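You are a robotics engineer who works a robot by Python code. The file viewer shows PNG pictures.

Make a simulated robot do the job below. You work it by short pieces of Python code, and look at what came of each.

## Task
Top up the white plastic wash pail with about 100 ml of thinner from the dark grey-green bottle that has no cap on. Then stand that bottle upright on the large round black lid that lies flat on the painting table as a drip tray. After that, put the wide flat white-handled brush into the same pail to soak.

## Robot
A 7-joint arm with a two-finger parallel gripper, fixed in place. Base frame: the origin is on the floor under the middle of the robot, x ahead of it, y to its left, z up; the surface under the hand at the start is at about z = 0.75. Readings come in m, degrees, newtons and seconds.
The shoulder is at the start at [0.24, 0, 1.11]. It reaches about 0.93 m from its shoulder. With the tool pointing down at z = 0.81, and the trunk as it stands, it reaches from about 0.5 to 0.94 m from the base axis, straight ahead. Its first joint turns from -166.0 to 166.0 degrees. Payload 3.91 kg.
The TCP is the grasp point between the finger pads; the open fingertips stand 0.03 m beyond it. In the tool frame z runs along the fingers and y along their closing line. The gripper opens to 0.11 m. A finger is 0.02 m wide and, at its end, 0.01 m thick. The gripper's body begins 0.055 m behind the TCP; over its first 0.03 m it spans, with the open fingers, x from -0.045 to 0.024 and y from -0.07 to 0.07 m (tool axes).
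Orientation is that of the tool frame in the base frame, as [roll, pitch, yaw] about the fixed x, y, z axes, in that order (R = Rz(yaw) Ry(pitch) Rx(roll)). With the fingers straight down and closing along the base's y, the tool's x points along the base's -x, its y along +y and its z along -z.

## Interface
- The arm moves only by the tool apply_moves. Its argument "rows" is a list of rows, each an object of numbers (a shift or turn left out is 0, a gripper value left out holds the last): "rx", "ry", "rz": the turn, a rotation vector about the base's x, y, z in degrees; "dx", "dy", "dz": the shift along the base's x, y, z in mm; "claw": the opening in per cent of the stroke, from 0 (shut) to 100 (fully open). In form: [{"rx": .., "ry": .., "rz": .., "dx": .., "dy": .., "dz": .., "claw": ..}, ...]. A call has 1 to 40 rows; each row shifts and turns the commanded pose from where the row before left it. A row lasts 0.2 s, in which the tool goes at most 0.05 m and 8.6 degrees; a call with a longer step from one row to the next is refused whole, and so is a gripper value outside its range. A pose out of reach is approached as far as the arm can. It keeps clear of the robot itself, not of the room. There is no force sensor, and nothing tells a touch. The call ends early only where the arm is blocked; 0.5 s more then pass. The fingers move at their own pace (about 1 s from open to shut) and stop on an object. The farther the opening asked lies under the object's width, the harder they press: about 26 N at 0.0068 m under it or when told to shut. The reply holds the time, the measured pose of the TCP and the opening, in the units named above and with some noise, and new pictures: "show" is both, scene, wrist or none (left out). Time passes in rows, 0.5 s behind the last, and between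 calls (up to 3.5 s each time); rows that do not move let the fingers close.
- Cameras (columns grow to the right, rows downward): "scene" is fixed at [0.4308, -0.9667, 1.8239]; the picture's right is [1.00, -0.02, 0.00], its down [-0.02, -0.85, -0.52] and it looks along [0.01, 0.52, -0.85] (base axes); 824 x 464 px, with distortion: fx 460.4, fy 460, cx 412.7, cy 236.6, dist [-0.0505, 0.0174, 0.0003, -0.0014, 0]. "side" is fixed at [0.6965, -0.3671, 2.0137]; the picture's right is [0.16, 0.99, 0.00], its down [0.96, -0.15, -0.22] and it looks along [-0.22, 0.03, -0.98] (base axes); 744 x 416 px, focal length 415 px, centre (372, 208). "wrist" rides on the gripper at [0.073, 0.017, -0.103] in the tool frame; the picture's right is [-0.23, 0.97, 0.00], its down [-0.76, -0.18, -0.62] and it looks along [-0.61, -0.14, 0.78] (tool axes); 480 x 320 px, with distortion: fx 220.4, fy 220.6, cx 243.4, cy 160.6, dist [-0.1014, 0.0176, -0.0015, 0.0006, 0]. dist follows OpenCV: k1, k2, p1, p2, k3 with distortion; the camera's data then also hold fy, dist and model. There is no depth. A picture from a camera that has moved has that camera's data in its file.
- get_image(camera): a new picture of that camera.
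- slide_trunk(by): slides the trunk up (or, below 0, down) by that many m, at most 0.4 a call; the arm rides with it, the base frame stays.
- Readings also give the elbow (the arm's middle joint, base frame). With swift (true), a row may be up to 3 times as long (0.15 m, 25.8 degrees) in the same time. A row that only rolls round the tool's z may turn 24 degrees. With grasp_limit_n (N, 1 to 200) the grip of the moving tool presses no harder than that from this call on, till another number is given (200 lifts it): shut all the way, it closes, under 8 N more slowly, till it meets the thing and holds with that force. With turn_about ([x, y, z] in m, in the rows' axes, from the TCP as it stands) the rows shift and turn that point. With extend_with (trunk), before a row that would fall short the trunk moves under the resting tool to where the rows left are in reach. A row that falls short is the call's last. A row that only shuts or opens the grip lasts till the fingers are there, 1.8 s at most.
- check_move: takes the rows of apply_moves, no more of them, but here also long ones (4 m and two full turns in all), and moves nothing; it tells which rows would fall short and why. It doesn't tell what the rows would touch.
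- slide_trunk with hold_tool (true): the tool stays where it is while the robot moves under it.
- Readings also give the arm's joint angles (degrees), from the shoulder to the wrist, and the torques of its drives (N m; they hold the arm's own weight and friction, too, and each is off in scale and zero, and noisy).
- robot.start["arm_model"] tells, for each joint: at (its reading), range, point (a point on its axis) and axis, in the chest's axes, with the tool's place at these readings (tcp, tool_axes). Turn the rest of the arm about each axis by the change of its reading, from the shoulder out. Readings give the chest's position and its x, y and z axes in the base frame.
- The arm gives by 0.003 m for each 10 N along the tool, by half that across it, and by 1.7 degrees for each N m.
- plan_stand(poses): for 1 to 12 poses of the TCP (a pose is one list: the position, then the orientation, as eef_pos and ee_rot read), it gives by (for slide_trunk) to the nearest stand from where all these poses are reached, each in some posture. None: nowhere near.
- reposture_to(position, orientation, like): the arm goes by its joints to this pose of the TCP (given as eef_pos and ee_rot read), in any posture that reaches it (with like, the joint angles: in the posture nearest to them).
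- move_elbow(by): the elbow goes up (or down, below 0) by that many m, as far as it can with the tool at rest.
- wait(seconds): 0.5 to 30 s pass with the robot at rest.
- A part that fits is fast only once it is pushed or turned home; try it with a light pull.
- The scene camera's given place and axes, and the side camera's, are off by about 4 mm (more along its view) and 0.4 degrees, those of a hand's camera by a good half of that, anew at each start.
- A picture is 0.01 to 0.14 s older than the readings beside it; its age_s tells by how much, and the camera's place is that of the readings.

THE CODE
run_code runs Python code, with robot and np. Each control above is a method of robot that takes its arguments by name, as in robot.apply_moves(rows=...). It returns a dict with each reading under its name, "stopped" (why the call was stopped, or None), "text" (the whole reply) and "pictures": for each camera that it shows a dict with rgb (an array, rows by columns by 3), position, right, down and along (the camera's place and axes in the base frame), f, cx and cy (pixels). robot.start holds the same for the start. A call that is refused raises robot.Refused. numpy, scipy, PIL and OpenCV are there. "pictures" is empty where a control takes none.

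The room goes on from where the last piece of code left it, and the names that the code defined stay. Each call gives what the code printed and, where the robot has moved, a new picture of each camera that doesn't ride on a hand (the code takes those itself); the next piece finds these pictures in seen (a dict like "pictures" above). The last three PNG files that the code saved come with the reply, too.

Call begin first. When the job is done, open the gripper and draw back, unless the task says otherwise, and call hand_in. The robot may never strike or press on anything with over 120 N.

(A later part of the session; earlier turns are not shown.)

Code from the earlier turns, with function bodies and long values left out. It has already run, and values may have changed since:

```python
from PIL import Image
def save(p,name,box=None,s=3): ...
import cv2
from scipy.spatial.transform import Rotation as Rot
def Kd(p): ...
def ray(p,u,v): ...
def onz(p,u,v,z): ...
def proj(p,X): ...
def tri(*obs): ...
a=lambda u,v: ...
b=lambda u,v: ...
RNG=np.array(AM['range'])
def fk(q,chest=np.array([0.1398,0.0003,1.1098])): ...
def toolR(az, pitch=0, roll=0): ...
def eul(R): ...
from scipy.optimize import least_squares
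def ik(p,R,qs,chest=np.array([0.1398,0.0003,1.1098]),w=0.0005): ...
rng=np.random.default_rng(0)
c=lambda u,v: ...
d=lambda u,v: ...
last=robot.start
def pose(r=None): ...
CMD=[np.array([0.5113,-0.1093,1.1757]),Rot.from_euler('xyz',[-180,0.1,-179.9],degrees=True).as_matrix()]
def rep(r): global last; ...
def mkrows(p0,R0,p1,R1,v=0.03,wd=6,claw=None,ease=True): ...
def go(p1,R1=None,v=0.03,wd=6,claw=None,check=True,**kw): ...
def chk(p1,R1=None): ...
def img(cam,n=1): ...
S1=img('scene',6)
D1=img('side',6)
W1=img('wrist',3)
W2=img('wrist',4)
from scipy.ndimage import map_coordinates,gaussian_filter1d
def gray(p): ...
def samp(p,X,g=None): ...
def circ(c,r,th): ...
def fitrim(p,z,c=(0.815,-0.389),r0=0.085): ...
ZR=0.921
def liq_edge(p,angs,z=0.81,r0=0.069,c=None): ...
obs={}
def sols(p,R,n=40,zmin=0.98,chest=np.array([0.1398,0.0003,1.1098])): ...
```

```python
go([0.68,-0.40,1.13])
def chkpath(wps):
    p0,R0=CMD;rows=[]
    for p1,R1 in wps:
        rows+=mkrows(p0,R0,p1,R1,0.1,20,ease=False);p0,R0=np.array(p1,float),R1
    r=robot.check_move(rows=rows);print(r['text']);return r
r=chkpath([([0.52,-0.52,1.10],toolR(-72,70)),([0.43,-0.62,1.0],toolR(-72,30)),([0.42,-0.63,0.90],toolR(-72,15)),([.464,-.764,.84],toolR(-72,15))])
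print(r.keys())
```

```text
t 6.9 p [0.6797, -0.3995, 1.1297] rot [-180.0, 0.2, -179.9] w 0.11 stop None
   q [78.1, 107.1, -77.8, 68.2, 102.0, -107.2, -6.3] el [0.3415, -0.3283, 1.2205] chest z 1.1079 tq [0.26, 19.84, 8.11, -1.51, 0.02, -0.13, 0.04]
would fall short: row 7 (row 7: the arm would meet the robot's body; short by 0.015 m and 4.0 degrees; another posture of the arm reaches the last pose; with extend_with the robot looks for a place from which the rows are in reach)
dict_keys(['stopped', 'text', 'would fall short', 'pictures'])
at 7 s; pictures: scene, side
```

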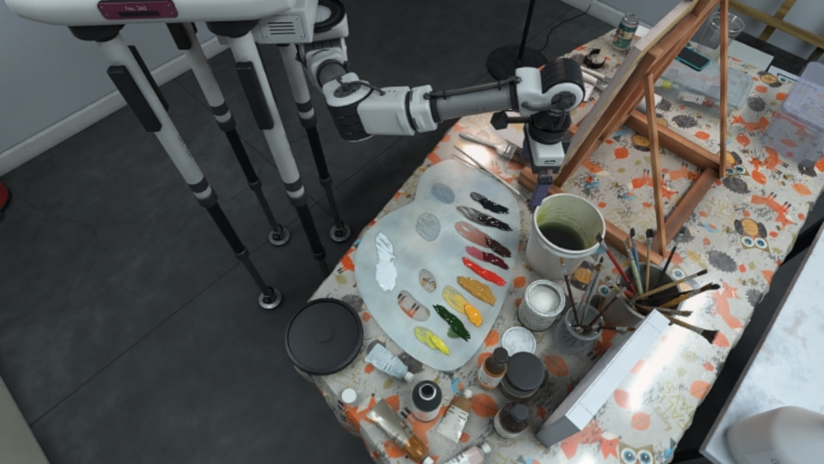

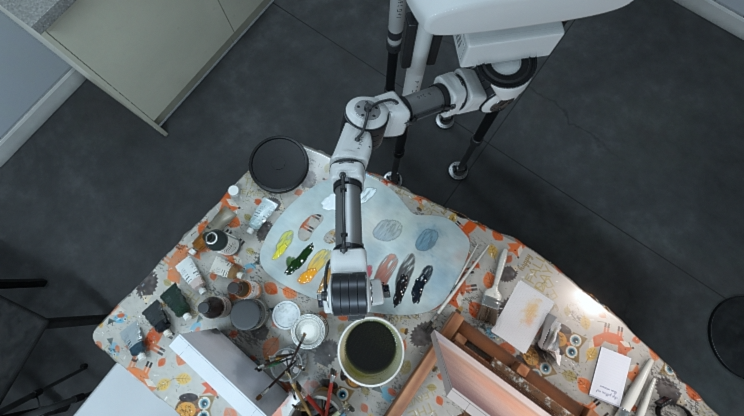

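```python
def simpath(wps,q,chest=np.array([0.1398,0.0003,1.1098]),start=None,n=8):
    p0,R0=start or CMD
    for p1,R1 in wps:
        p1=np.array(p1,float);rv=Rot.from_matrix(R1@R0.T).as_rotvec()
        for f in np.linspace(0,1,n+1)[1:]:
            q,e=ik(p0+(p1-p0)*f,Rot.from_rotvec(rv*f).as_matrix()@R0,q,chest,w=0.005)
        print(p1,q.round(0),fk(q,chest)[2][3],round(e,4));p0,R0=p1,R1
    return q
for wps in ([([0.52,-0.52,1.10],toolR(-72,70)),([0.43,-0.62,1.0],toolR(-72,30)),([0.42,-0.63,0.90],toolR(-72,15)),([.464,-.764,.84],toolR(-72,15))],
            [([0.60,-0.55,1.13],toolR(-72,70)),([0.52,-0.72,1.08],toolR(-72,30)),([0.44,-0.68,0.98],toolR(-72,15)),([0.435,-0.675,0.865],toolR(-72,15)),([.464,-.764,.84],toolR(-72,15))],
            [([0.62,-0.45,1.10],toolR(-72,80)),([0.62,-0.50,1.08],toolR(-72,20)),([0.435,-0.66,0.95],toolR(-72,15)),([0.435,-0.675,0.865],toolR(-72,15)),([.464,-.764,.84],toolR(-72,15))]):
    simpath(wps,np.array(last['joint angles']));chkpath(wps)
```

```text
[ 0.52 -0.52  1.1 ] [ 107.  103.  -75.   91.   86.  -93. -123.] [ 0.167 -0.343  1.197] 0.0001
[ 0.43 -0.62  1.  ] [ 128.   86.  -88.  110.   34.  -61. -113.] [ 0.045 -0.304  1.084] 0.0001
[ 0.42 -0.63  0.9 ] [ 133.   67.  -97.  107.   -4.  -50. -103.] [ 0.042 -0.267  0.966] 0.0001
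[ 0.464 -0.764  0.84 ] [111.  66. -90.  68.  -8. -31. -98.] [ 0.157 -0.319  0.962] 0.0001
would fall short: row 7 (row 7: the arm would meet the robot's body; short by 0.015 m and 4.0 degrees; another posture of the arm reaches the last pose; with extend_with the robot looks for a place from which the rows are in reach)
[ 0.6  -0.55  1.13] [  92.  107.  -79.   71.   87.  -93. -129.] [ 0.261 -0.344  1.219] 0.0001
[ 0.52 -0.72  1.08] [ 108.   96.  -87.   79.   48.  -54. -122.] [ 0.165 -0.351  1.151] 0.0001
[ 0.44 -0.68  0.98] [ 125.   79.  -92.  100.    9.  -49. -104.] [ 0.067 -0.309  1.038] 0.0001
[ 0.435 -0.675  0.865] [126.  66. -97.  95.  -7. -44. -99.] [ 0.076 -0.286  0.962] 0.0
[ 0.464 -0.764  0.84 ] [111.  67. -92.  68.  -8. -31. -95.] [ 0.156 -0.322  0.968] 0.0001
would fall short: row 10 (row 10: the arm would meet the robot's body; short by 0.061 m and 7.0 degrees; another posture of the arm reaches the last pose; with extend_with the robot looks for a place from which the rows are in reach)
[ 0.62 -0.45  1.1 ] [  91.  103.  -76.   82.   92. -102. -116.] [ 0.269 -0.349  1.198] 0.0001
[ 0.62 -0.5   1.08] [102. 101. -91. 114.  29. -82. -87.] [ 0.202 -0.353  1.18 ] 0.0001
[ 0.435 -0.66   0.95 ] [ 125.   89. -105.  103.    3.  -49.  -84.] [ 0.061 -0.314  1.094] 0.0001
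[ 0.435 -0.675  0.865] [ 123.   79. -109.   95.   -8.  -46.  -80.] [ 0.077 -0.314  1.033] 0.0
[ 0.464 -0.764  0.84 ] [ 109.   76. -106.   68.   -9.  -33.  -78.] [ 0.158 -0.339  1.016] 0.0001
would fall short: row 13 (row 13: the arm would meet the robot's body; short by 0.081 m and 2.0 degrees; another posture of the arm reaches the last pose; with extend_with the robot looks for a place from which the rows are in reach)
at 7 s; pictures: scene, side
```

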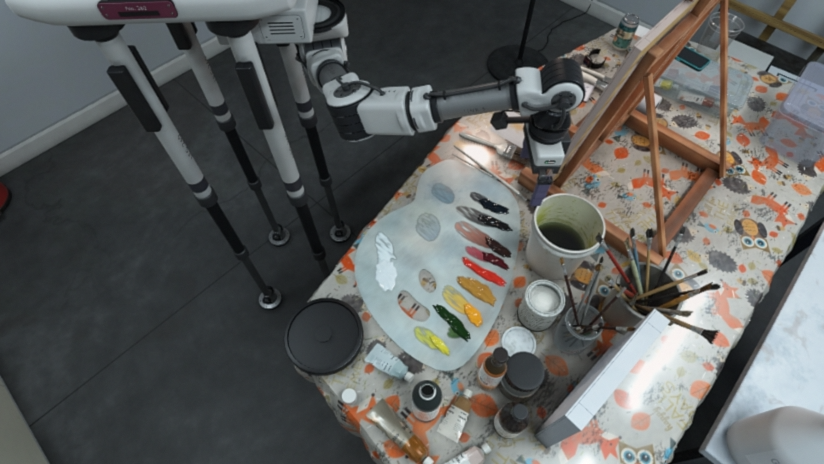

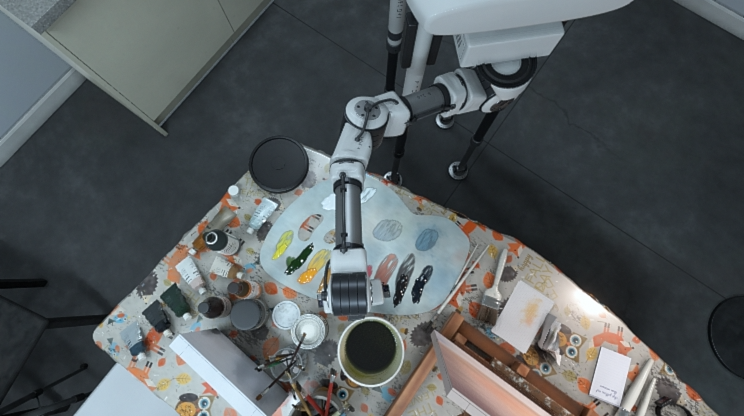

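```python
wps=[([0.60,-0.46,1.15],toolR(-110,80)),([0.58,-0.48,1.18],toolR(-60,30))]
simpath(wps,np.array(last['joint angles']));r=chkpath(wps)
if not r['would fall short']:
    for p_,R_ in wps: go(p_,R_,v=0.03,wd=7)
sols([0.52,-0.56,1.15],toolR(-65,20),30,0.7)
```

```text
[ 0.6  -0.46  1.15] [  89.  109.  -76.   74.   94. -109.  -83.] [ 0.283 -0.337  1.232] 0.0001
[ 0.58 -0.48  1.18] [ 113.  107.  -73.  115.   57.  -73. -109.] [ 0.134 -0.327  1.223] 0.0001
every row is in reach
Traceback (most recent call last):
  File "code10", line 4, in <module>
    if not r['would fall short']:
           ~^^^^^^^^^^^^^^^^^^^^
KeyError: 'would fall short'
at 7 s; pictures: scene, side
```

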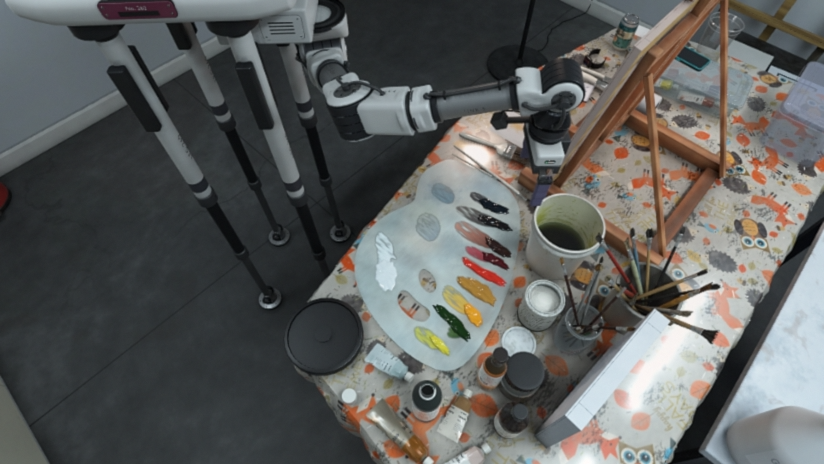

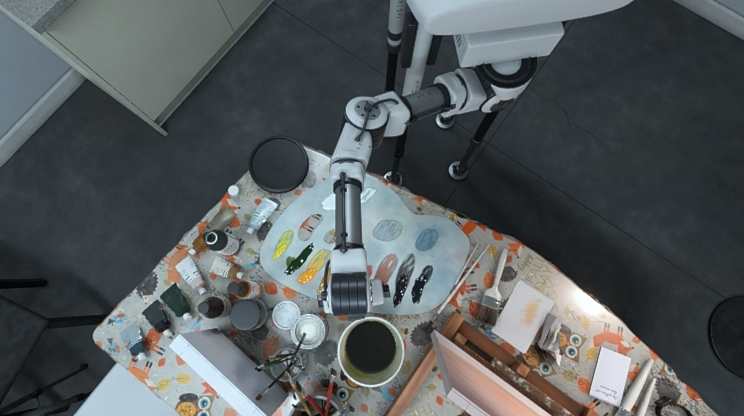

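```python
for p_,R_ in wps: go(p_,R_,v=0.03,wd=7)
sols([0.52,-0.56,1.15],toolR(-65,20),40,0.7)
```

```text
t 10.1 p [0.6017, -0.4601, 1.1501] rot [-179.9, -10.0, -110.2] w 0.11 stop None
   q [88.3, 107.8, -75.2, 74.6, 93.5, -109.9, -82.4] el [0.2845, -0.3368, 1.2305] chest z 1.1109 tq [-0.43, 19.34, 8.28, -1.98, -0.27, -0.12, 0.03]
t 13.0 p [0.5819, -0.4798, 1.179] rot [-179.9, -60.1, -60.3] w 0.11 stop None
   q [113.4, 106.9, -73.4, 114.9, 56.7, -72.9, -109.1] el [0.1368, -0.3258, 1.2195] chest z 1.1093 tq [-0.17, 13.85, 9.49, -2.9, -0.96, 0.23, 0.04]
   [-161.  -66. -127.  115.  -27.  -81.  141.] [ 0.55  -0.136  0.983]
   [-146.  -53. -147.  115.  -17.  -88.  158.] [ 0.482 -0.189  0.919]
   [-146.  -53. -147.  115.  -17.  -88.  158.] [ 0.482 -0.189  0.919]
   [ -87.  -55.  144.  115.   14.  -89. -154.] [ 0.242 -0.311  0.926]
   [ -74.  -66.  127.  115.   24.  -84. -139.] [ 0.171 -0.331  0.983]
   [ -74.  -66.  127.  115.   24.  -84. -139.] [ 0.171 -0.331  0.983]
   [ -74.  -66.  127.  115. -156.   84.   41.] [ 0.171 -0.331  0.983]
   [  2. 116.  89. 115. -42. -50.  94.] [ 0.562 -0.049  1.266]
   [  3. 113.  87. 115. 138.  52. -83.] [ 0.569 -0.049  1.251]
   [  4.  99.  79. 115. 140.  61. -70.] [ 0.591 -0.06   1.174]
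   [  6.  92.  74. 115. 142.  65. -64.] [ 0.594 -0.071  1.131]
   [  7.  89.  72. 115. 143.  67. -61.] [ 0.593 -0.077  1.112]
   [  7.  88.  72. 115. 143.  68. -61.] [ 0.593 -0.078  1.11 ]
   [  9.  83.  68. 115. 145.  71. -56.] [ 0.589 -0.088  1.08 ]
   [ 10.  81.  66. 115. 146.  72. -54.] [ 0.587 -0.093  1.066]
   [ 28.  57.  41. 115. -20. -86. 152.] [ 0.508 -0.17   0.938]
   [ 36.  53.  32. 115. 164.  88. -20.] [ 0.477 -0.193  0.916]
   [ 36.  53.  32. 115. 164.  88. -20.] [ 0.477 -0.193  0.916]
   [ 36.  53.  32. 115. -16. -88. 160.] [ 0.477 -0.193  0.916]
   [  73.   48.  -11.  115.    3.  -92. -172.] [ 0.333 -0.274  0.893]
   [  73.   48.  -11.  115.    3.  -92. -172.] [ 0.333 -0.274  0.893]
   [  73.   48.  -11.  115.    3.  -92. -172.] [ 0.333 -0.274  0.893]
   [  73.   48.  -11.  115.    3.  -92. -172.] [ 0.333 -0.274  0.893]
   [  90.   53.  -32.  115.   12.  -90. -158.] [ 0.258 -0.305  0.917]
   [  96.   57.  -39.  115. -164.   88.   28.] [ 0.228 -0.316  0.934]
   [  96.   57.  -39.  115. -164.   88.   28.] [ 0.228 -0.316  0.934]
   [  96.   57.  -39.  115. -164.   88.   28.] [ 0.228 -0.316  0.934]
   [  99.   59.  -43.  115.   18.  -87. -149.] [ 0.213 -0.321  0.945]
   [ 115.   80.  -65.  115. -149.   76.   55.] [ 0.118 -0.337  1.059]
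   [ 122.  105.  -83.  115.   40.  -61. -102.] [ 0.085 -0.311  1.208]
   [ 122.  106.  -83.  115.   40.  -60. -101.] [ 0.085 -0.31   1.214]
   [123. 124. -95. 115.  42. -48. -85.] [ 0.107 -0.271  1.309]
at 13 s; pictures: scene, side
```

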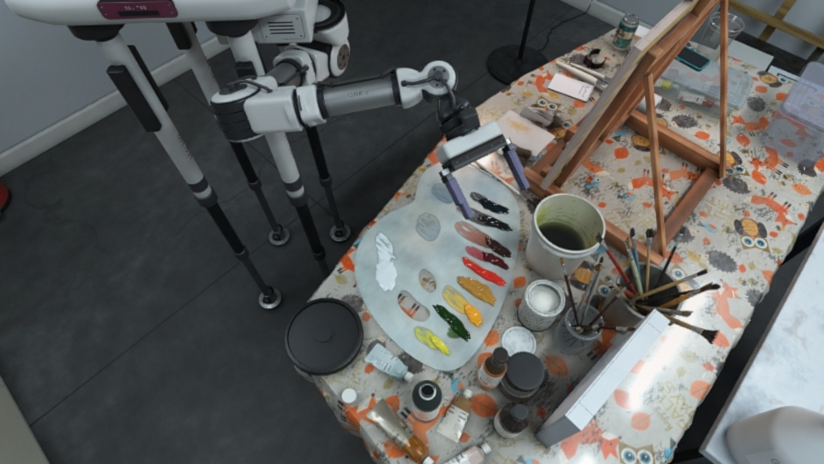

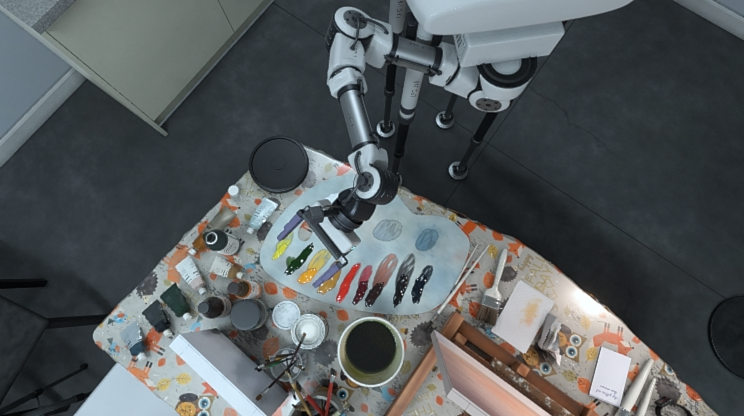

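```python
pt=[0.50,-0.58,1.18];Rt=toolR(-68,25)
qB,e=ik(np.array(pt),Rt,np.array([5,108,90,112,-35,-55,95.]),w=0.005);print(qB,e)
try:
    r=robot.reposture_to(position=pt,orientation=[float(x) for x in eul(Rt)],like=[float(x) for x in qB]);rep(r)
    CMD[0],CMD[1]=np.array(pt),Rt
except robot.Refused as ex: print('refused',ex)
```

```text
[  6.293 114.272  83.078 108.722 -56.115 -51.968 109.001] 0.0004872051623234528
refused it found no way there; nothing moved
at 13 s; pictures: scene, side
```

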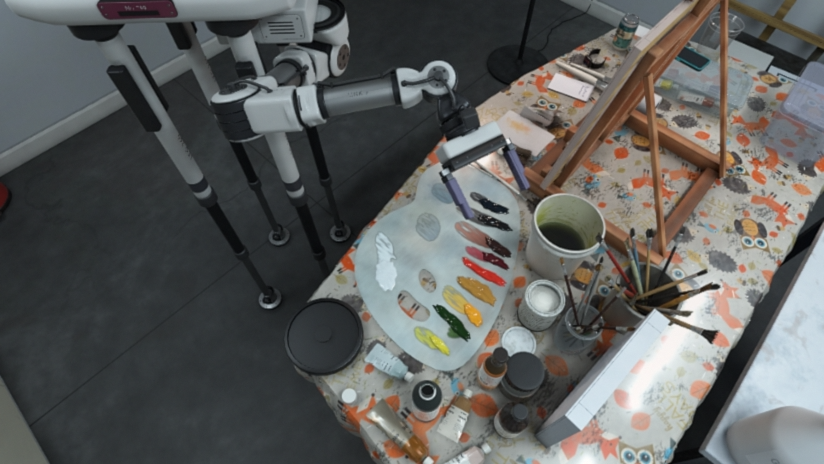

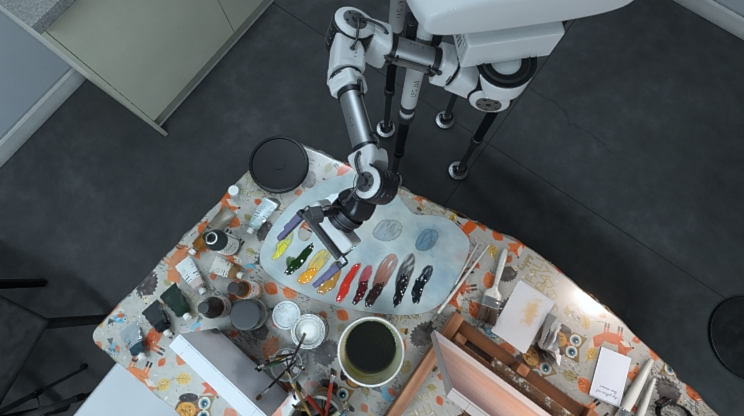

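```python
qs=[np.array(last['joint angles'])]
for g_ in ([100,75,-40,112,35,-88,-70],[60,58,2,112,0,-95,-10],[22,76,48,112,-35,-80,55],[6,110,83,109,-55,-53,109]):
    g_=np.array(g_,float)
    s=least_squares(lambda q:np.r_[(fk(q)[0]-[0.52,-0.54,1.18])*1000,(q-g_)*[1,1,1,1,1,1,5]],g_);qs.append(s.x)
for a_,b_ in zip(qs[:-1],qs[1:]):
    print(b_.round(0))
    for f in (0.25,.5,.75,1):
        p_,R_,pts=fk(a_+(b_-a_)*f);print('    tcp',p_,'z',R_[:,2],'wrist',pts[5],'el',pts[3])
```

```text
[102.  69. -43. 112.  37. -92. -70.]
    tcp [ 0.584 -0.483  1.201] z [ 0.486 -0.747 -0.454] wrist [ 0.484 -0.33   1.294] el [ 0.145 -0.343  1.171]
    tcp [ 0.573 -0.495  1.212] z [ 0.508 -0.747 -0.428] wrist [ 0.469 -0.342  1.299] el [ 0.158 -0.352  1.115]
    tcp [ 0.551 -0.516  1.206] z [ 0.502 -0.75  -0.43 ] wrist [ 0.448 -0.362  1.294] el [ 0.173 -0.352  1.06 ]
    tcp [ 0.521 -0.541  1.181] z [ 0.473 -0.747 -0.467] wrist [ 0.424 -0.387  1.276] el [ 0.189 -0.342  1.005]
[ 61.  52.   3. 115.  -0. -99. -10.]
    tcp [ 0.534 -0.532  1.221] z [ 0.515 -0.778 -0.359] wrist [ 0.429 -0.373  1.294] el [ 0.247 -0.339  0.983]
    tcp [ 0.534 -0.531  1.235] z [ 0.516 -0.801 -0.304] wrist [ 0.428 -0.367  1.297] el [ 0.301 -0.324  0.961]
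    tcp [ 0.528 -0.536  1.221] z [ 0.487 -0.816 -0.312] wrist [ 0.428 -0.369  1.285] el [ 0.348 -0.299  0.939]
    tcp [ 0.521 -0.541  1.181] z [ 0.438 -0.814 -0.381] wrist [ 0.431 -0.374  1.259] el [ 0.388 -0.267  0.916]
[ 17.  71.  50. 114. -37. -84.  55.]
    tcp [ 0.512 -0.544  1.226] z [ 0.418 -0.864 -0.281] wrist [ 0.427 -0.367  1.284] el [ 0.44  -0.25   0.942]
    tcp [ 0.504 -0.546  1.242] z [ 0.387 -0.888 -0.248] wrist [ 0.424 -0.364  1.293] el [ 0.488 -0.221  0.967]
    tcp [ 0.504 -0.548  1.226] z [ 0.362 -0.886 -0.29 ] wrist [ 0.43  -0.366  1.285] el [ 0.531 -0.18   0.992]
    tcp [ 0.52  -0.541  1.181] z [ 0.354 -0.848 -0.395] wrist [ 0.448 -0.368  1.262] el [ 0.565 -0.129  1.016]
[  0. 112.  80. 113. -56. -55. 109.]
    tcp [ 0.502 -0.55   1.203] z [ 0.339 -0.871 -0.354] wrist [ 0.433 -0.372  1.275] el [ 0.583 -0.109  1.076]
    tcp [ 0.494 -0.554  1.206] z [ 0.333 -0.874 -0.353] wrist [ 0.425 -0.375  1.278] el [ 0.59  -0.086  1.137]
    tcp [ 0.499 -0.552  1.196] z [ 0.346 -0.857 -0.383] wrist [ 0.428 -0.377  1.274] el [ 0.586 -0.061  1.196]
    tcp [ 0.52  -0.542  1.18 ] z [ 0.381 -0.82  -0.428] wrist [ 0.442 -0.374  1.267] el [ 0.57  -0.036  1.253]
at 13 s; pictures: none, as the robot has not moved
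```

```python
def repq(q):
    p_,R_,_=fk(q,np.array(last['chest position']))
    r=robot.reposture_to(position=[float(x) for x in p_],orientation=[float(x) for x in eul(R_)],like=[float(x) for x in q]);rep(r)
    CMD[0],CMD[1]=p_,R_
    return r
for q in qs[1:]:
    try: r=repq(q)
    except robot.Refused as ex: print('refused',ex);break
    if r['stopped'] or np.abs(np.array(r['joint angles'])-q).max()>25: print('differs');break
```

```text
refused it found no way there; nothing moved
at 13 s; pictures: scene, side
```

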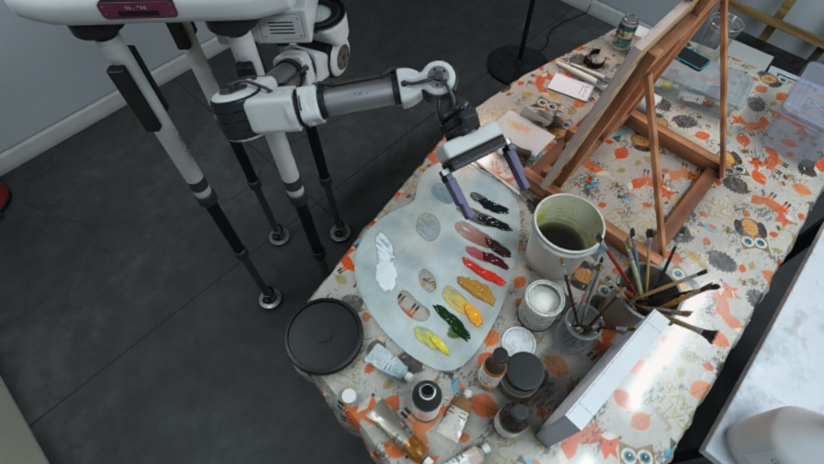

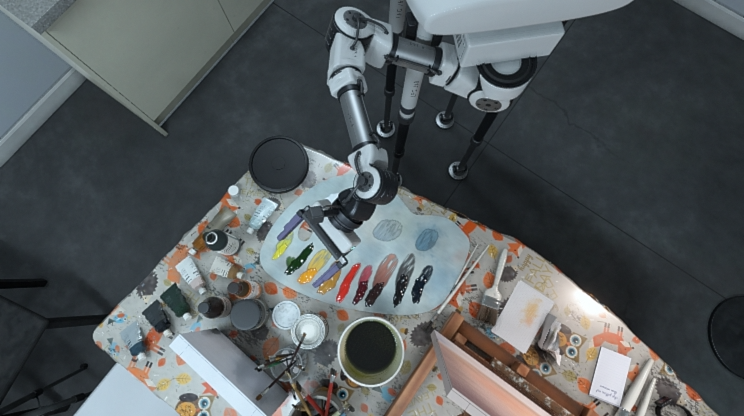

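```python
wps=[([0.58,-0.52,1.16],toolR(-90,25))]
simpath(wps,np.array(last['joint angles']));r=chkpath(wps)
if 'would fall short' not in r:
    go(*wps[0])
    r=robot.move_elbow(by=-0.25);rep(r)
```

```text
[ 0.58 -0.52  1.16] [100. 111. -85. 105.  46. -95. -87.] [ 0.218 -0.337  1.239] 0.0
every row is in reach
t 15.2 p [0.5804, -0.5208, 1.16] rot [-179.7, -65.1, -90.0] w 0.11 stop None
   q [99.4, 107.7, -83.5, 104.7, 43.6, -96.4, -88.7] el [0.2195, -0.3412, 1.227] chest z 1.1105 tq [-0.18, 15.69, 9.71, -2.41, -0.96, -0.03, 0.02]
t 17.2 p [0.5807, -0.5193, 1.1601] rot [-179.8, -65.0, -89.9] w 0.11 stop None
   q [75.7, 63.4, -38.9, 104.6, -11.1, -111.5, -138.3] el [0.3454, -0.3191, 0.9728] chest z 1.109 tq [0.45, 18.47, 5.22, 3.61, -0.7, 0.91, 0.07]
at 17 s; pictures: scene, side
```

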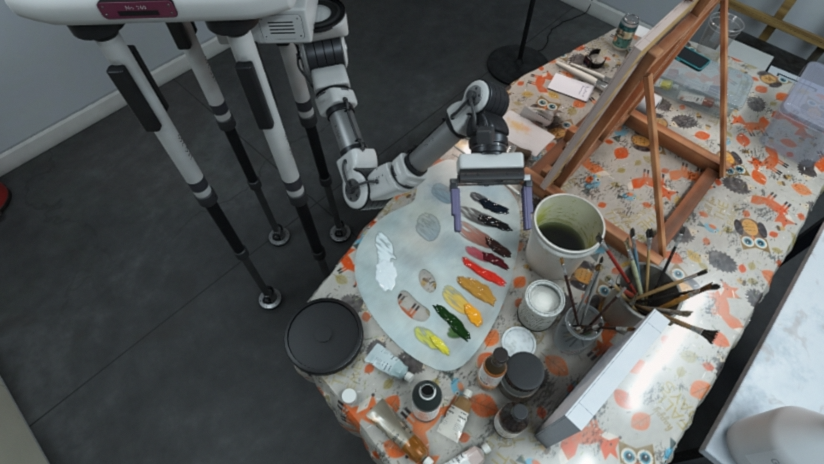

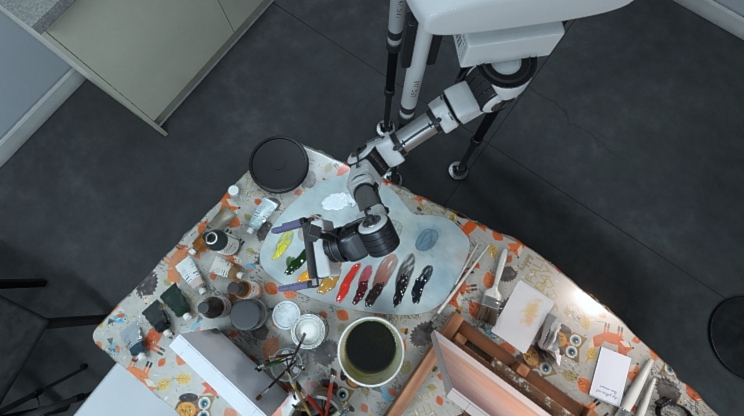

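```python
a_=np.array(last['joint angles']);b_=qs[2]
for f in (0.25,.5,.75,1):
    p_,R_,pts=fk(a_+(b_-a_)*f);print('    tcp',p_,'z',R_[:,2],'wrist',pts[5],'el',pts[3])
for q in qs[2:]:
    try: r=repq(q)
    except robot.Refused as ex: print('refused',ex);break
    if r['stopped'] or np.abs(np.array(r['joint angles'])-q).max()>25: print('differs');break
```

```text
tcp [ 0.577 -0.521  1.175] z [ 0.147 -0.882 -0.448] wrist [ 0.546 -0.34   1.267] el [ 0.358 -0.307  0.96 ]
    tcp [ 0.565 -0.525  1.184] z [ 0.269 -0.854 -0.445] wrist [ 0.509 -0.35   1.275] el [ 0.37  -0.295  0.946]
    tcp [ 0.546 -0.532  1.186] z [ 0.367 -0.83  -0.421] wrist [ 0.47  -0.362  1.272] el [ 0.38  -0.281  0.931]
    tcp [ 0.521 -0.541  1.181] z [ 0.438 -0.814 -0.381] wrist [ 0.431 -0.374  1.259] el [ 0.388 -0.267  0.916]
t 21.0 p [0.5196, -0.5419, 1.1791] rot [-161.5, 66.3, 138.4] w 0.11 stop None
   q [6.1, 94.2, 69.5, 115.0, -43.8, -72.2, -70.7] el [0.5915, -0.067, 1.147] chest z 1.1084 tq [0.5, 14.42, -9.28, -1.82, 0.93, 0.45, 0.01]
differs
at 21 s; pictures: scene, side
```

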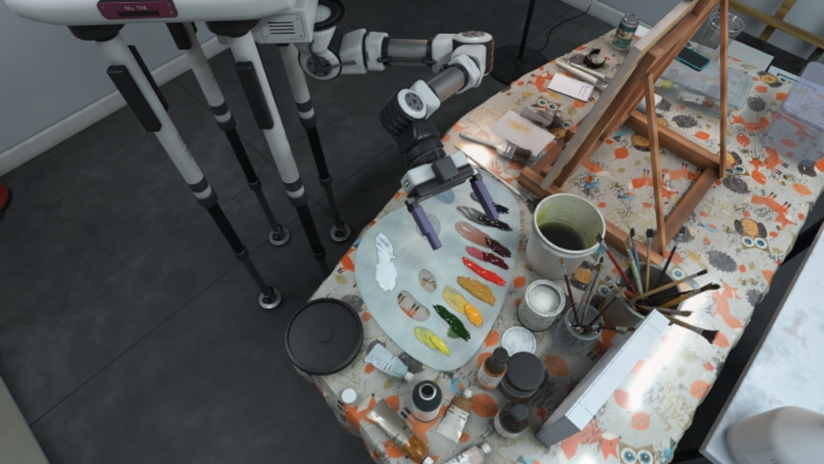

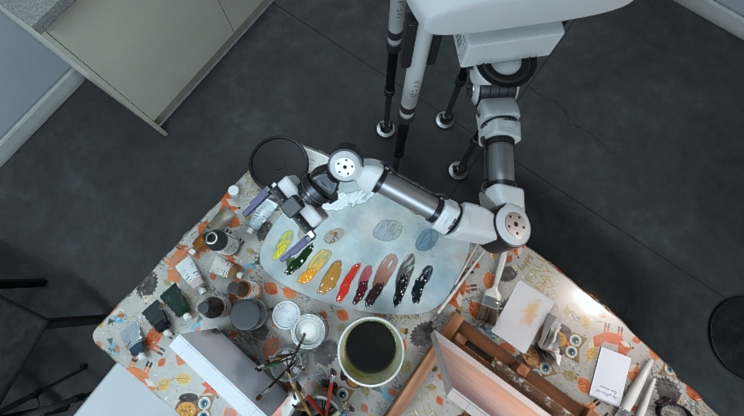

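```python
Rz=lambda a:Rot.from_euler('z',a,degrees=True).as_matrix()
go(CMD[0],CMD[1]@Rz(90),wd=8)
wps=[([0.48,-0.58,1.10],toolR(-70,22)),([0.42,-0.62,0.96],toolR(-72,15))]
simpath(wps,np.array(last['joint angles']));r=chkpath(wps)
```

```text
t 24.4 p [0.5198, -0.5418, 1.1791] rot [112.5, 7.2, 31.3] w 0.11 stop None
   q [1.6, 109.2, 79.0, 115.3, -48.7, -60.6, 7.3] el [0.5761, -0.0436, 1.236] chest z 1.1104 tq [-0.32, 13.84, -9.27, -3.45, 0.9, 0.19, 0.0]
[ 0.48 -0.58  1.1 ] [ 10. 124. 102. 116. -35. -42.  79.] [ 0.532 -0.084  1.305] 0.0002
[ 0.42 -0.62  0.96] [ 23. 101. 113. 113.  -4. -58.  70.] [ 0.555 -0.168  1.164] 0.0001
every row is in reach
at 24 s; pictures: scene, side
```

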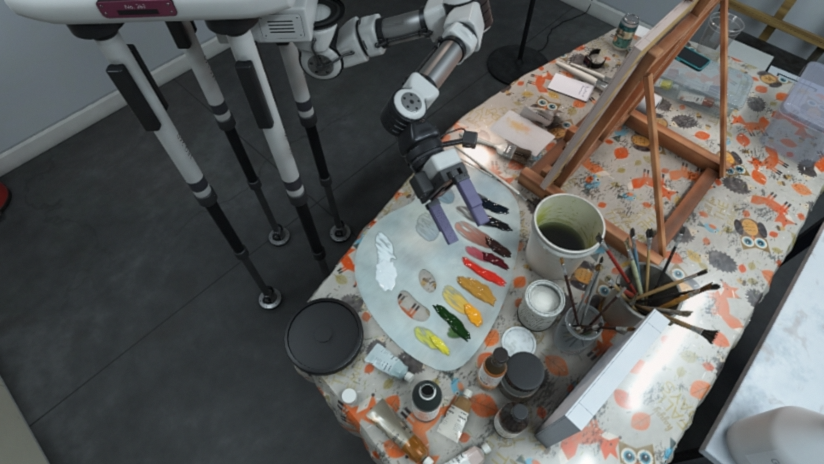

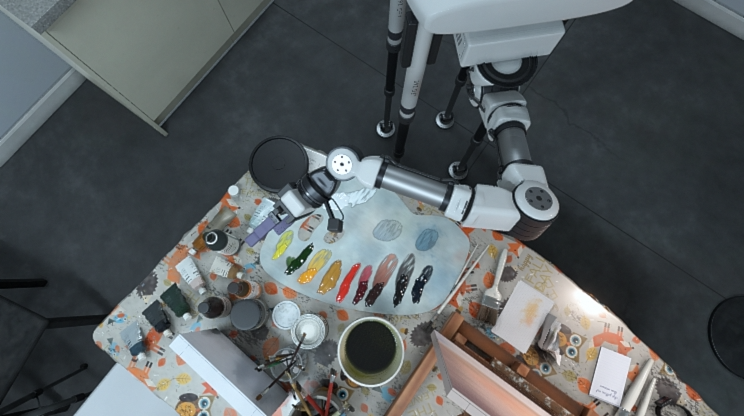

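```python
go(*wps[0],wd=8);go(*wps[1])
W3=img('wrist',2);save(W3,'a.png',None,3)
go([0.435,-0.66,0.91],toolR(-72,5))
W4=img('wrist',2);save(W4,'b.png',None,3)
```

```text
t 27.9 p [0.4795, -0.5798, 1.1007] rot [179.7, -68.2, -69.7] w 0.11 stop None
   q [7.6, 106.6, 90.3, 115.7, -36.9, -52.5, 97.5] el [0.5748, -0.0791, 1.2137] chest z 1.1101 tq [0.17, 14.32, -9.57, -2.79, 0.86, 0.18, -0.01]
t 30.0 p [0.4198, -0.62, 0.9605] rot [179.5, -74.8, -71.6] w 0.11 stop None
   q [18.5, 87.0, 102.7, 112.5, -3.7, -58.3, 86.6] el [0.5691, -0.1454, 1.0869] chest z 1.11 tq [-0.12, 15.87, -10.06, 0.27, 0.94, -0.15, 0.01]
t 31.6 p [0.4336, -0.6605, 0.9091] rot [178.9, -84.8, -71.2] w 0.11 stop None
   q [22.3, 76.0, 105.4, 99.8, 19.4, -53.5, 78.4] el [0.5487, -0.1625, 1.0145] chest z 1.11 tq [0.26, 16.69, -9.9, 1.72, 0.82, -0.27, 0.03]
at 32 s; pictures: scene, side, a.png, b.png
```

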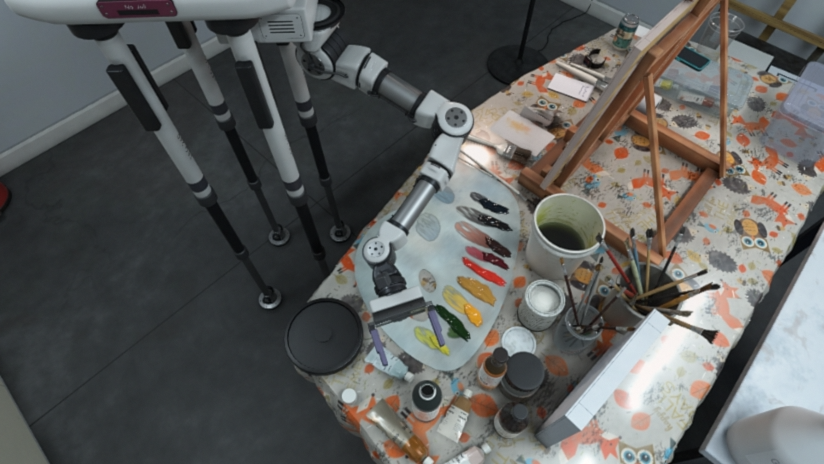

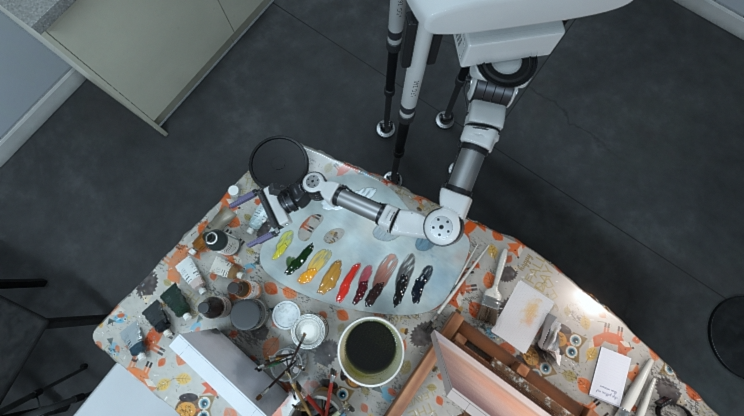

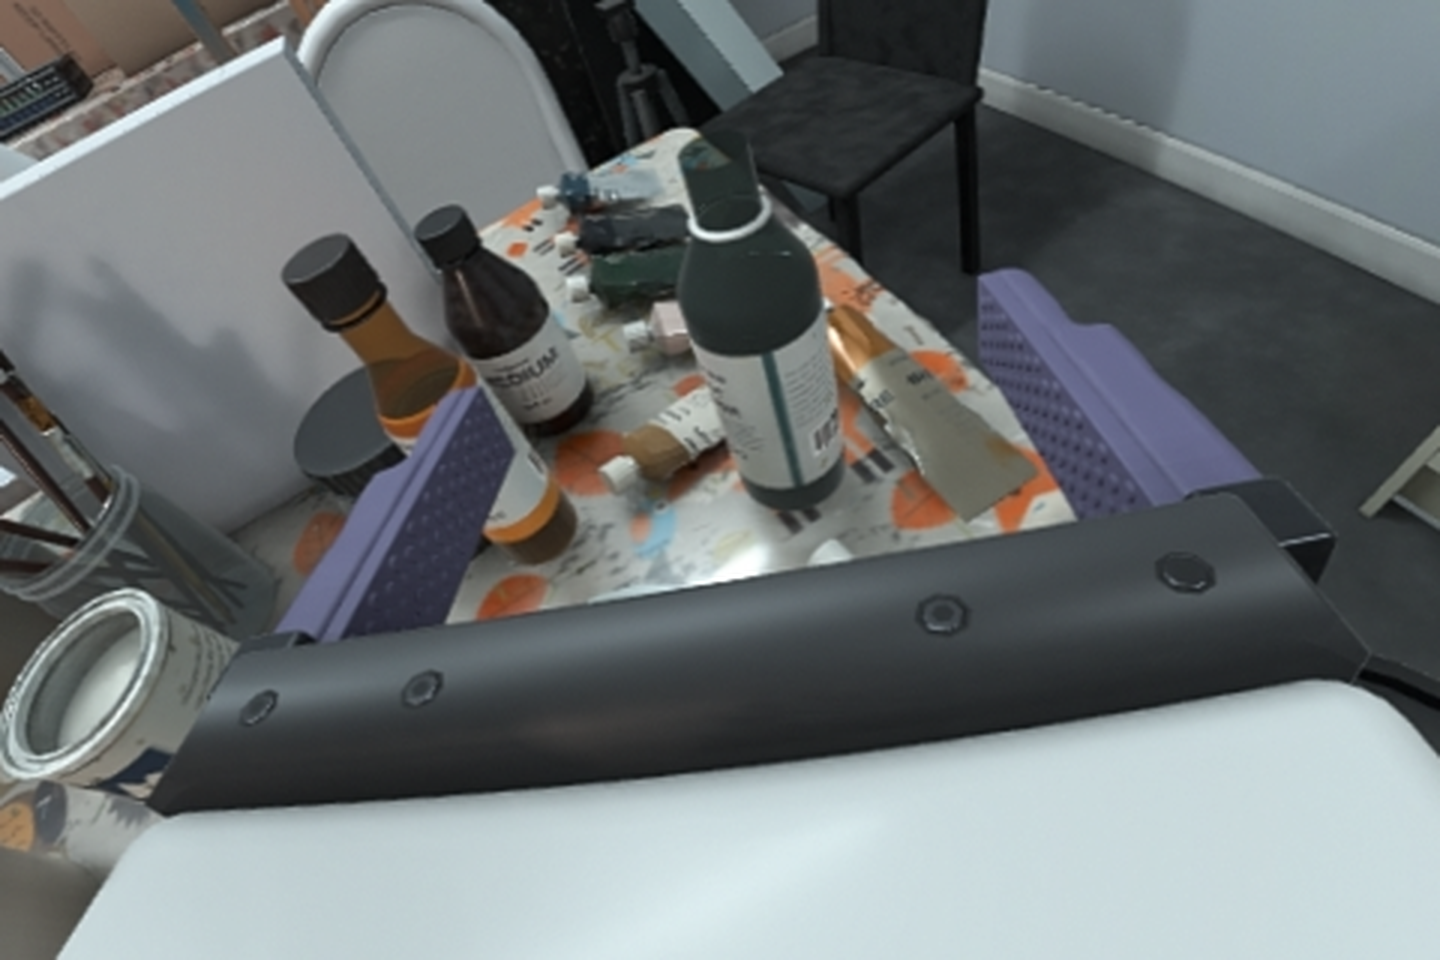

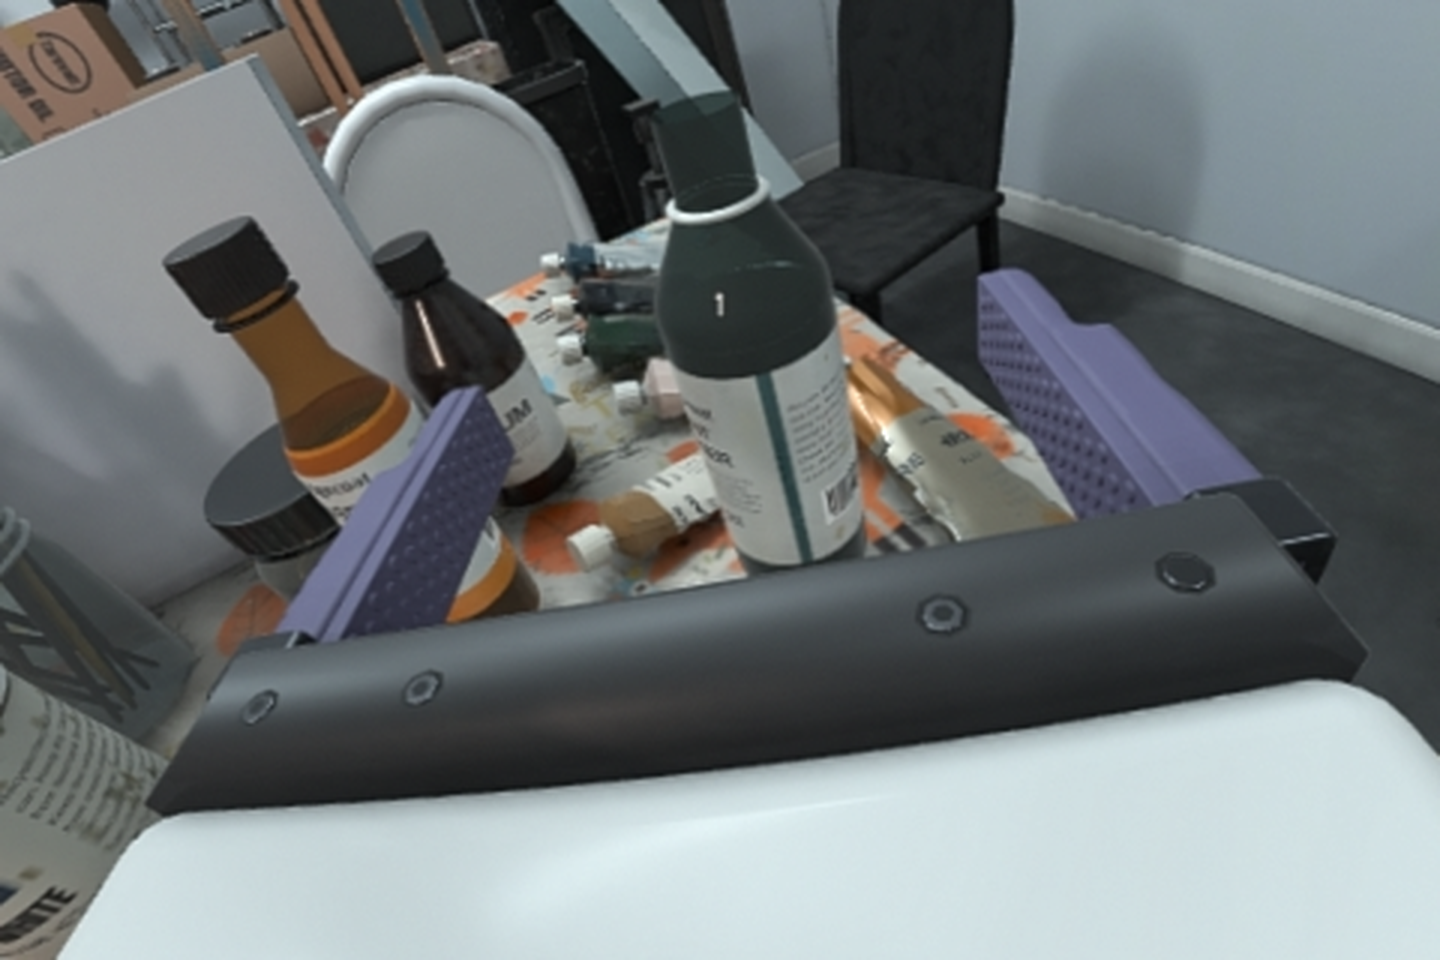

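```python
from PIL import ImageDraw
wp=lambda p,u,v,s=3:(p,(u+.5)/s-.5,(v+.5)/s-.5)
print('ring',tri(wp(W3,728,216),wp(W4,718,199),(S1,385+426/10-.45,360+316/10-.45),b(333,353)))
print('ring w',tri(wp(W3,728,216),wp(W4,718,199)))
def rect(p,c,half=0.06,z0=0.74,z1=0.97,s=4000,gain=1,grid=True):
    o=np.array(p['position']);d_=np.array([c[0]-o[0],c[1]-o[1],0]);d_/=np.linalg.norm(d_)
    e=np.array([d_[1],-d_[0],0])
    us=np.arange(-half,half,1/s);zs=np.arange(z1,z0,-1/s)
    X=np.array([c[0],c[1],0])+us[None,:,None]*e+zs[:,None,None]*np.array([0,0,1.])
    uv=proj(p,X.reshape(-1,3)).reshape(len(zs),len(us),2).astype(np.float32)
    im=cv2.remap(p.get('avg',p['rgb']).astype(np.float32),uv[...,0],uv[...,1],cv2.INTER_CUBIC)
    im=Image.fromarray(np.clip(im*gain,0,255).astype(np.uint8));dr=ImageDraw.Draw(im)
    if grid:
        for z in np.arange(np.ceil(z0*100),z1*100)/100:
            y=(z1-z)*s;dr.line([0,y,25,y],fill='yellow');dr.text((28,y-5),'%.2f'%z,fill='yellow')
        for u in np.arange(-4,5)/100:
            x=(u+half)*s
            for y in range(0,im.height,40): dr.point([x,y],fill='red');dr.point([x,y+1],fill='red');dr.point([x+1,y],fill='red')
    return im
def hcat(ims,name):
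    o=Image.new('RGB',(sum(i.width for i in ims),max(i.height for i in ims)));x=0
    for i in ims:o.paste(i,(x,0));x+=i.width
    o.save(name)
go([0.44,-0.68,0.865],toolR(-72,5))
W5=img('wrist',4);save(W5,'b.png',None,3)
hcat([rect(p,(0.464,-0.764),gain=2) for p in (W3,W4,W5)],'a.png')
```

```text
ring (array([ 0.466, -0.764,  0.918]), [0.0019, 0.0024, 0.0024, 0.0019])
ring w (array([ 0.466, -0.76 ,  0.92 ]), [0.0003, 0.0003])
t 33.0 p [0.4376, -0.6801, 0.8655] rot [178.6, -84.8, -70.9] w 0.11 stop None
   q [25.5, 71.5, 106.2, 91.3, 25.3, -50.0, 74.8] el [0.5319, -0.1764, 0.9881] chest z 1.11 tq [-0.59, 16.78, -8.87, 1.85, 0.89, -0.27, -0.02]
at 33 s; pictures: scene, side, b.png, a.png
```

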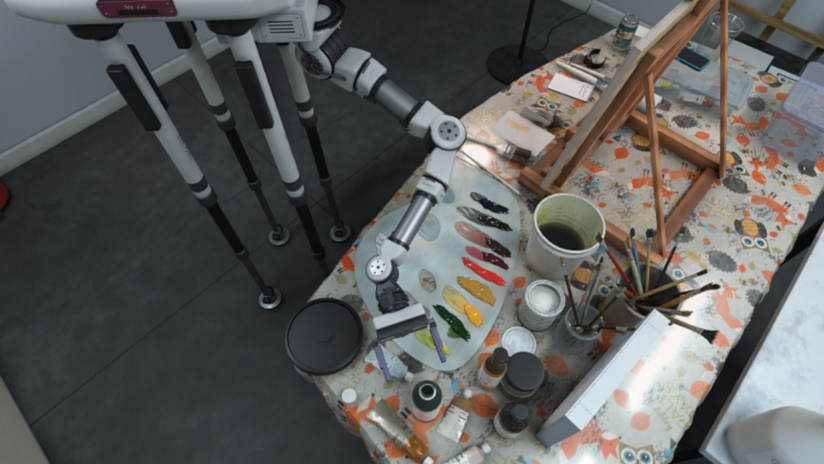

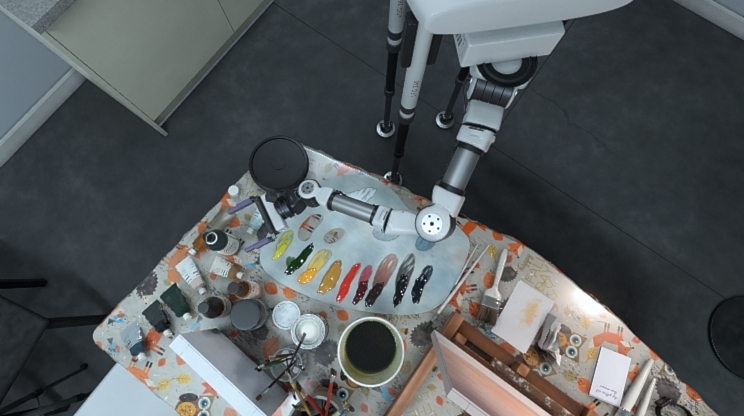

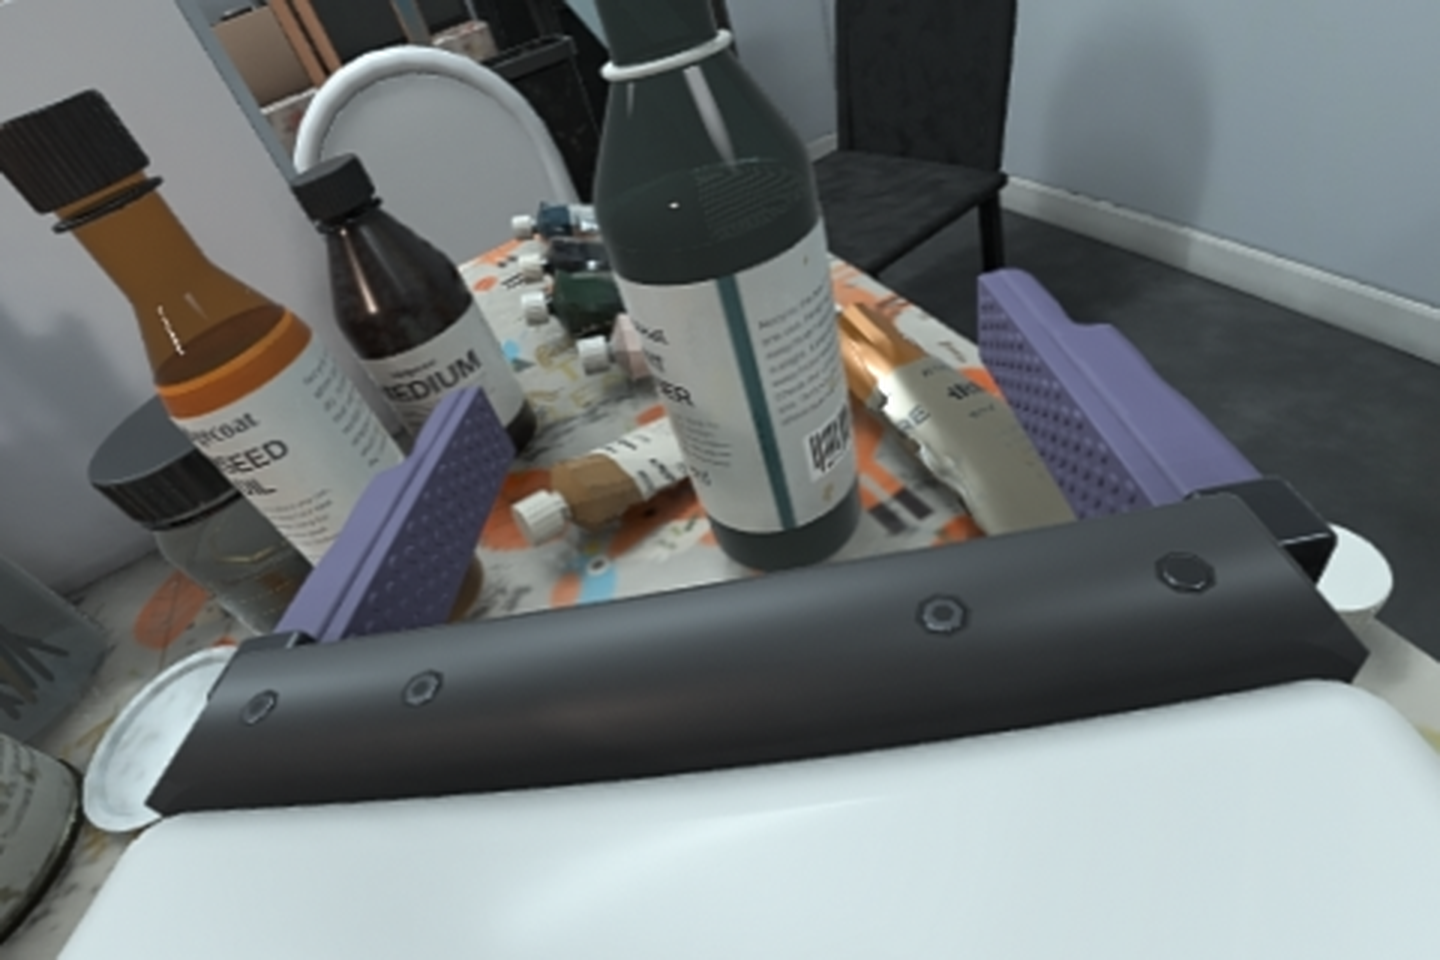

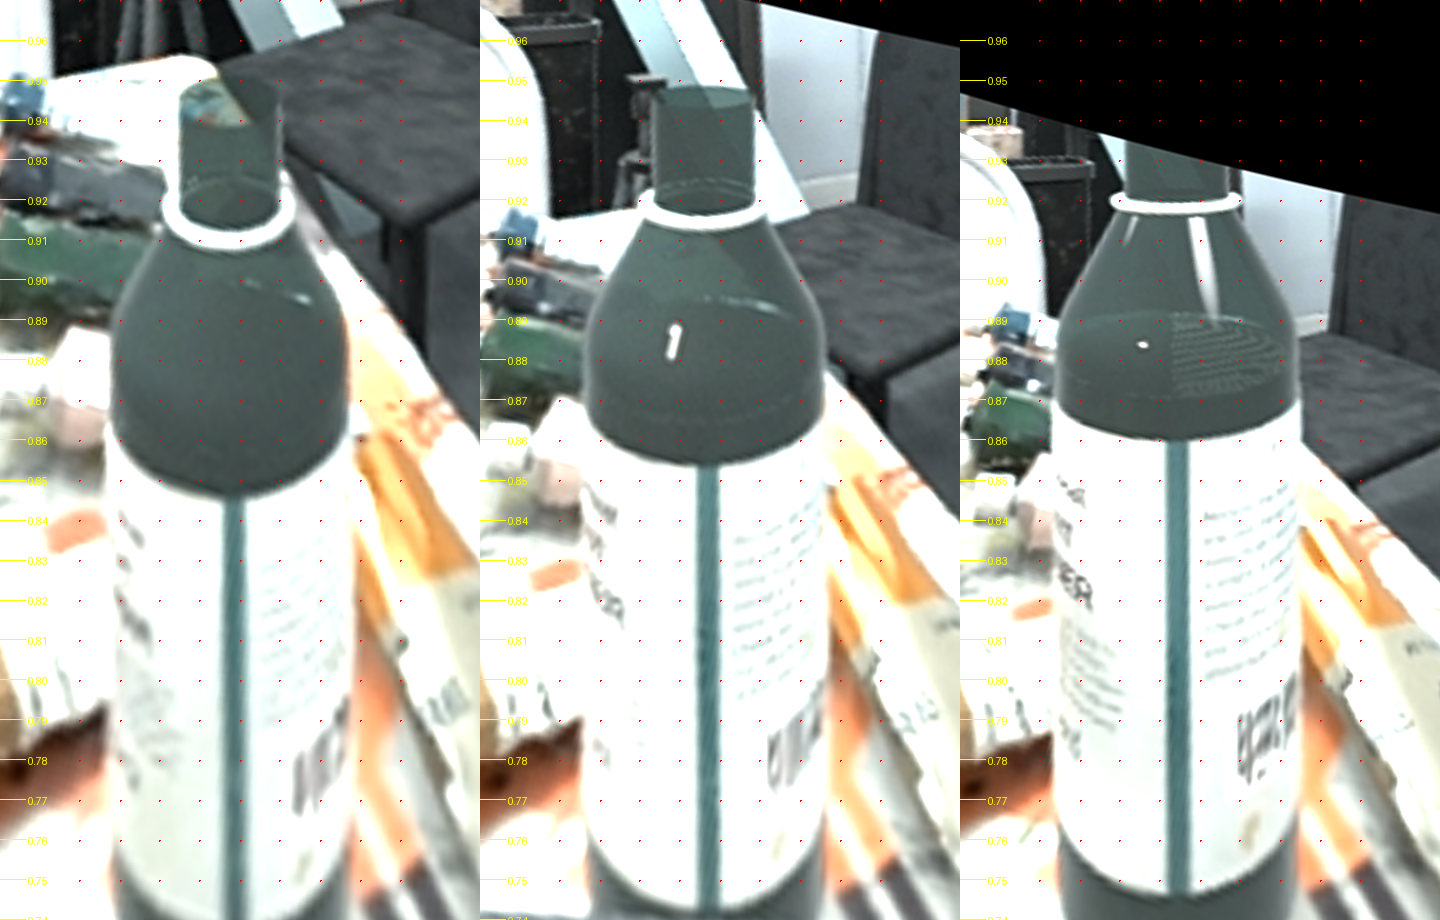

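```python
wps=[([0.42,-0.62,0.93],toolR(-75,15)),([0.28,-0.50,0.95],toolR(-120,30)),([0.285,-0.50,0.86],toolR(-122,12))]
simpath(wps,np.array(last['joint angles']));r=chkpath(wps)
if 'would fall short' not in r:
    go(*wps[0]);go(*wps[1]);L1=img('wrist',2);save(L1,'a.png',None,3)
    go(*wps[2]);L2=img('wrist',2);save(L2,'b.png',None,3)
```

```text
[ 0.42 -0.62  0.93] [ 18.  85. 106. 111.   1. -54.  85.] [ 0.57  -0.141  1.069] 0.0001
[ 0.28 -0.5   0.95] [ 11. 110. 111. 129. -14. -13.  93.] [ 0.569 -0.098  1.222] 0.0001
[ 0.285 -0.5    0.86 ] [ -0.  72. 114. 121.  11.  -5. 107.] [ 0.578 -0.031  0.985] 0.0001
every row is in reach
t 34.8 p [0.4183, -0.6198, 0.9299] rot [-179.3, -75.0, -75.9] w 0.11 stop None
   q [17.6, 85.0, 105.8, 111.4, 1.3, -54.1, 85.1] el [0.5724, -0.1397, 1.0694] chest z 1.1104 tq [0.71, 15.7, -9.62, 0.86, 0.81, -0.21, 0.05]
t 37.4 p [0.2776, -0.4998, 0.9507] rot [-179.8, -59.9, -120.1] w 0.11 stop None
   q [11.2, 110.0, 110.7, 129.2, -14.7, -13.8, 93.4] el [0.572, -0.1022, 1.2231] chest z 1.1104 tq [0.33, 12.94, -7.67, -1.55, 0.14, 0.15, 0.0]
t 39.1 p [0.2843, -0.5013, 0.8595] rot [-179.5, -77.8, -122.3] w 0.11 stop None
   q [0.3, 72.1, 114.5, 120.6, 11.2, -5.8, 106.0] el [0.5808, -0.0345, 0.9855] chest z 1.1103 tq [0.01, 12.18, -8.89, 4.06, 0.14, 0.33, 0.05]
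at 39 s; pictures: scene, side, a.png, b.png
```

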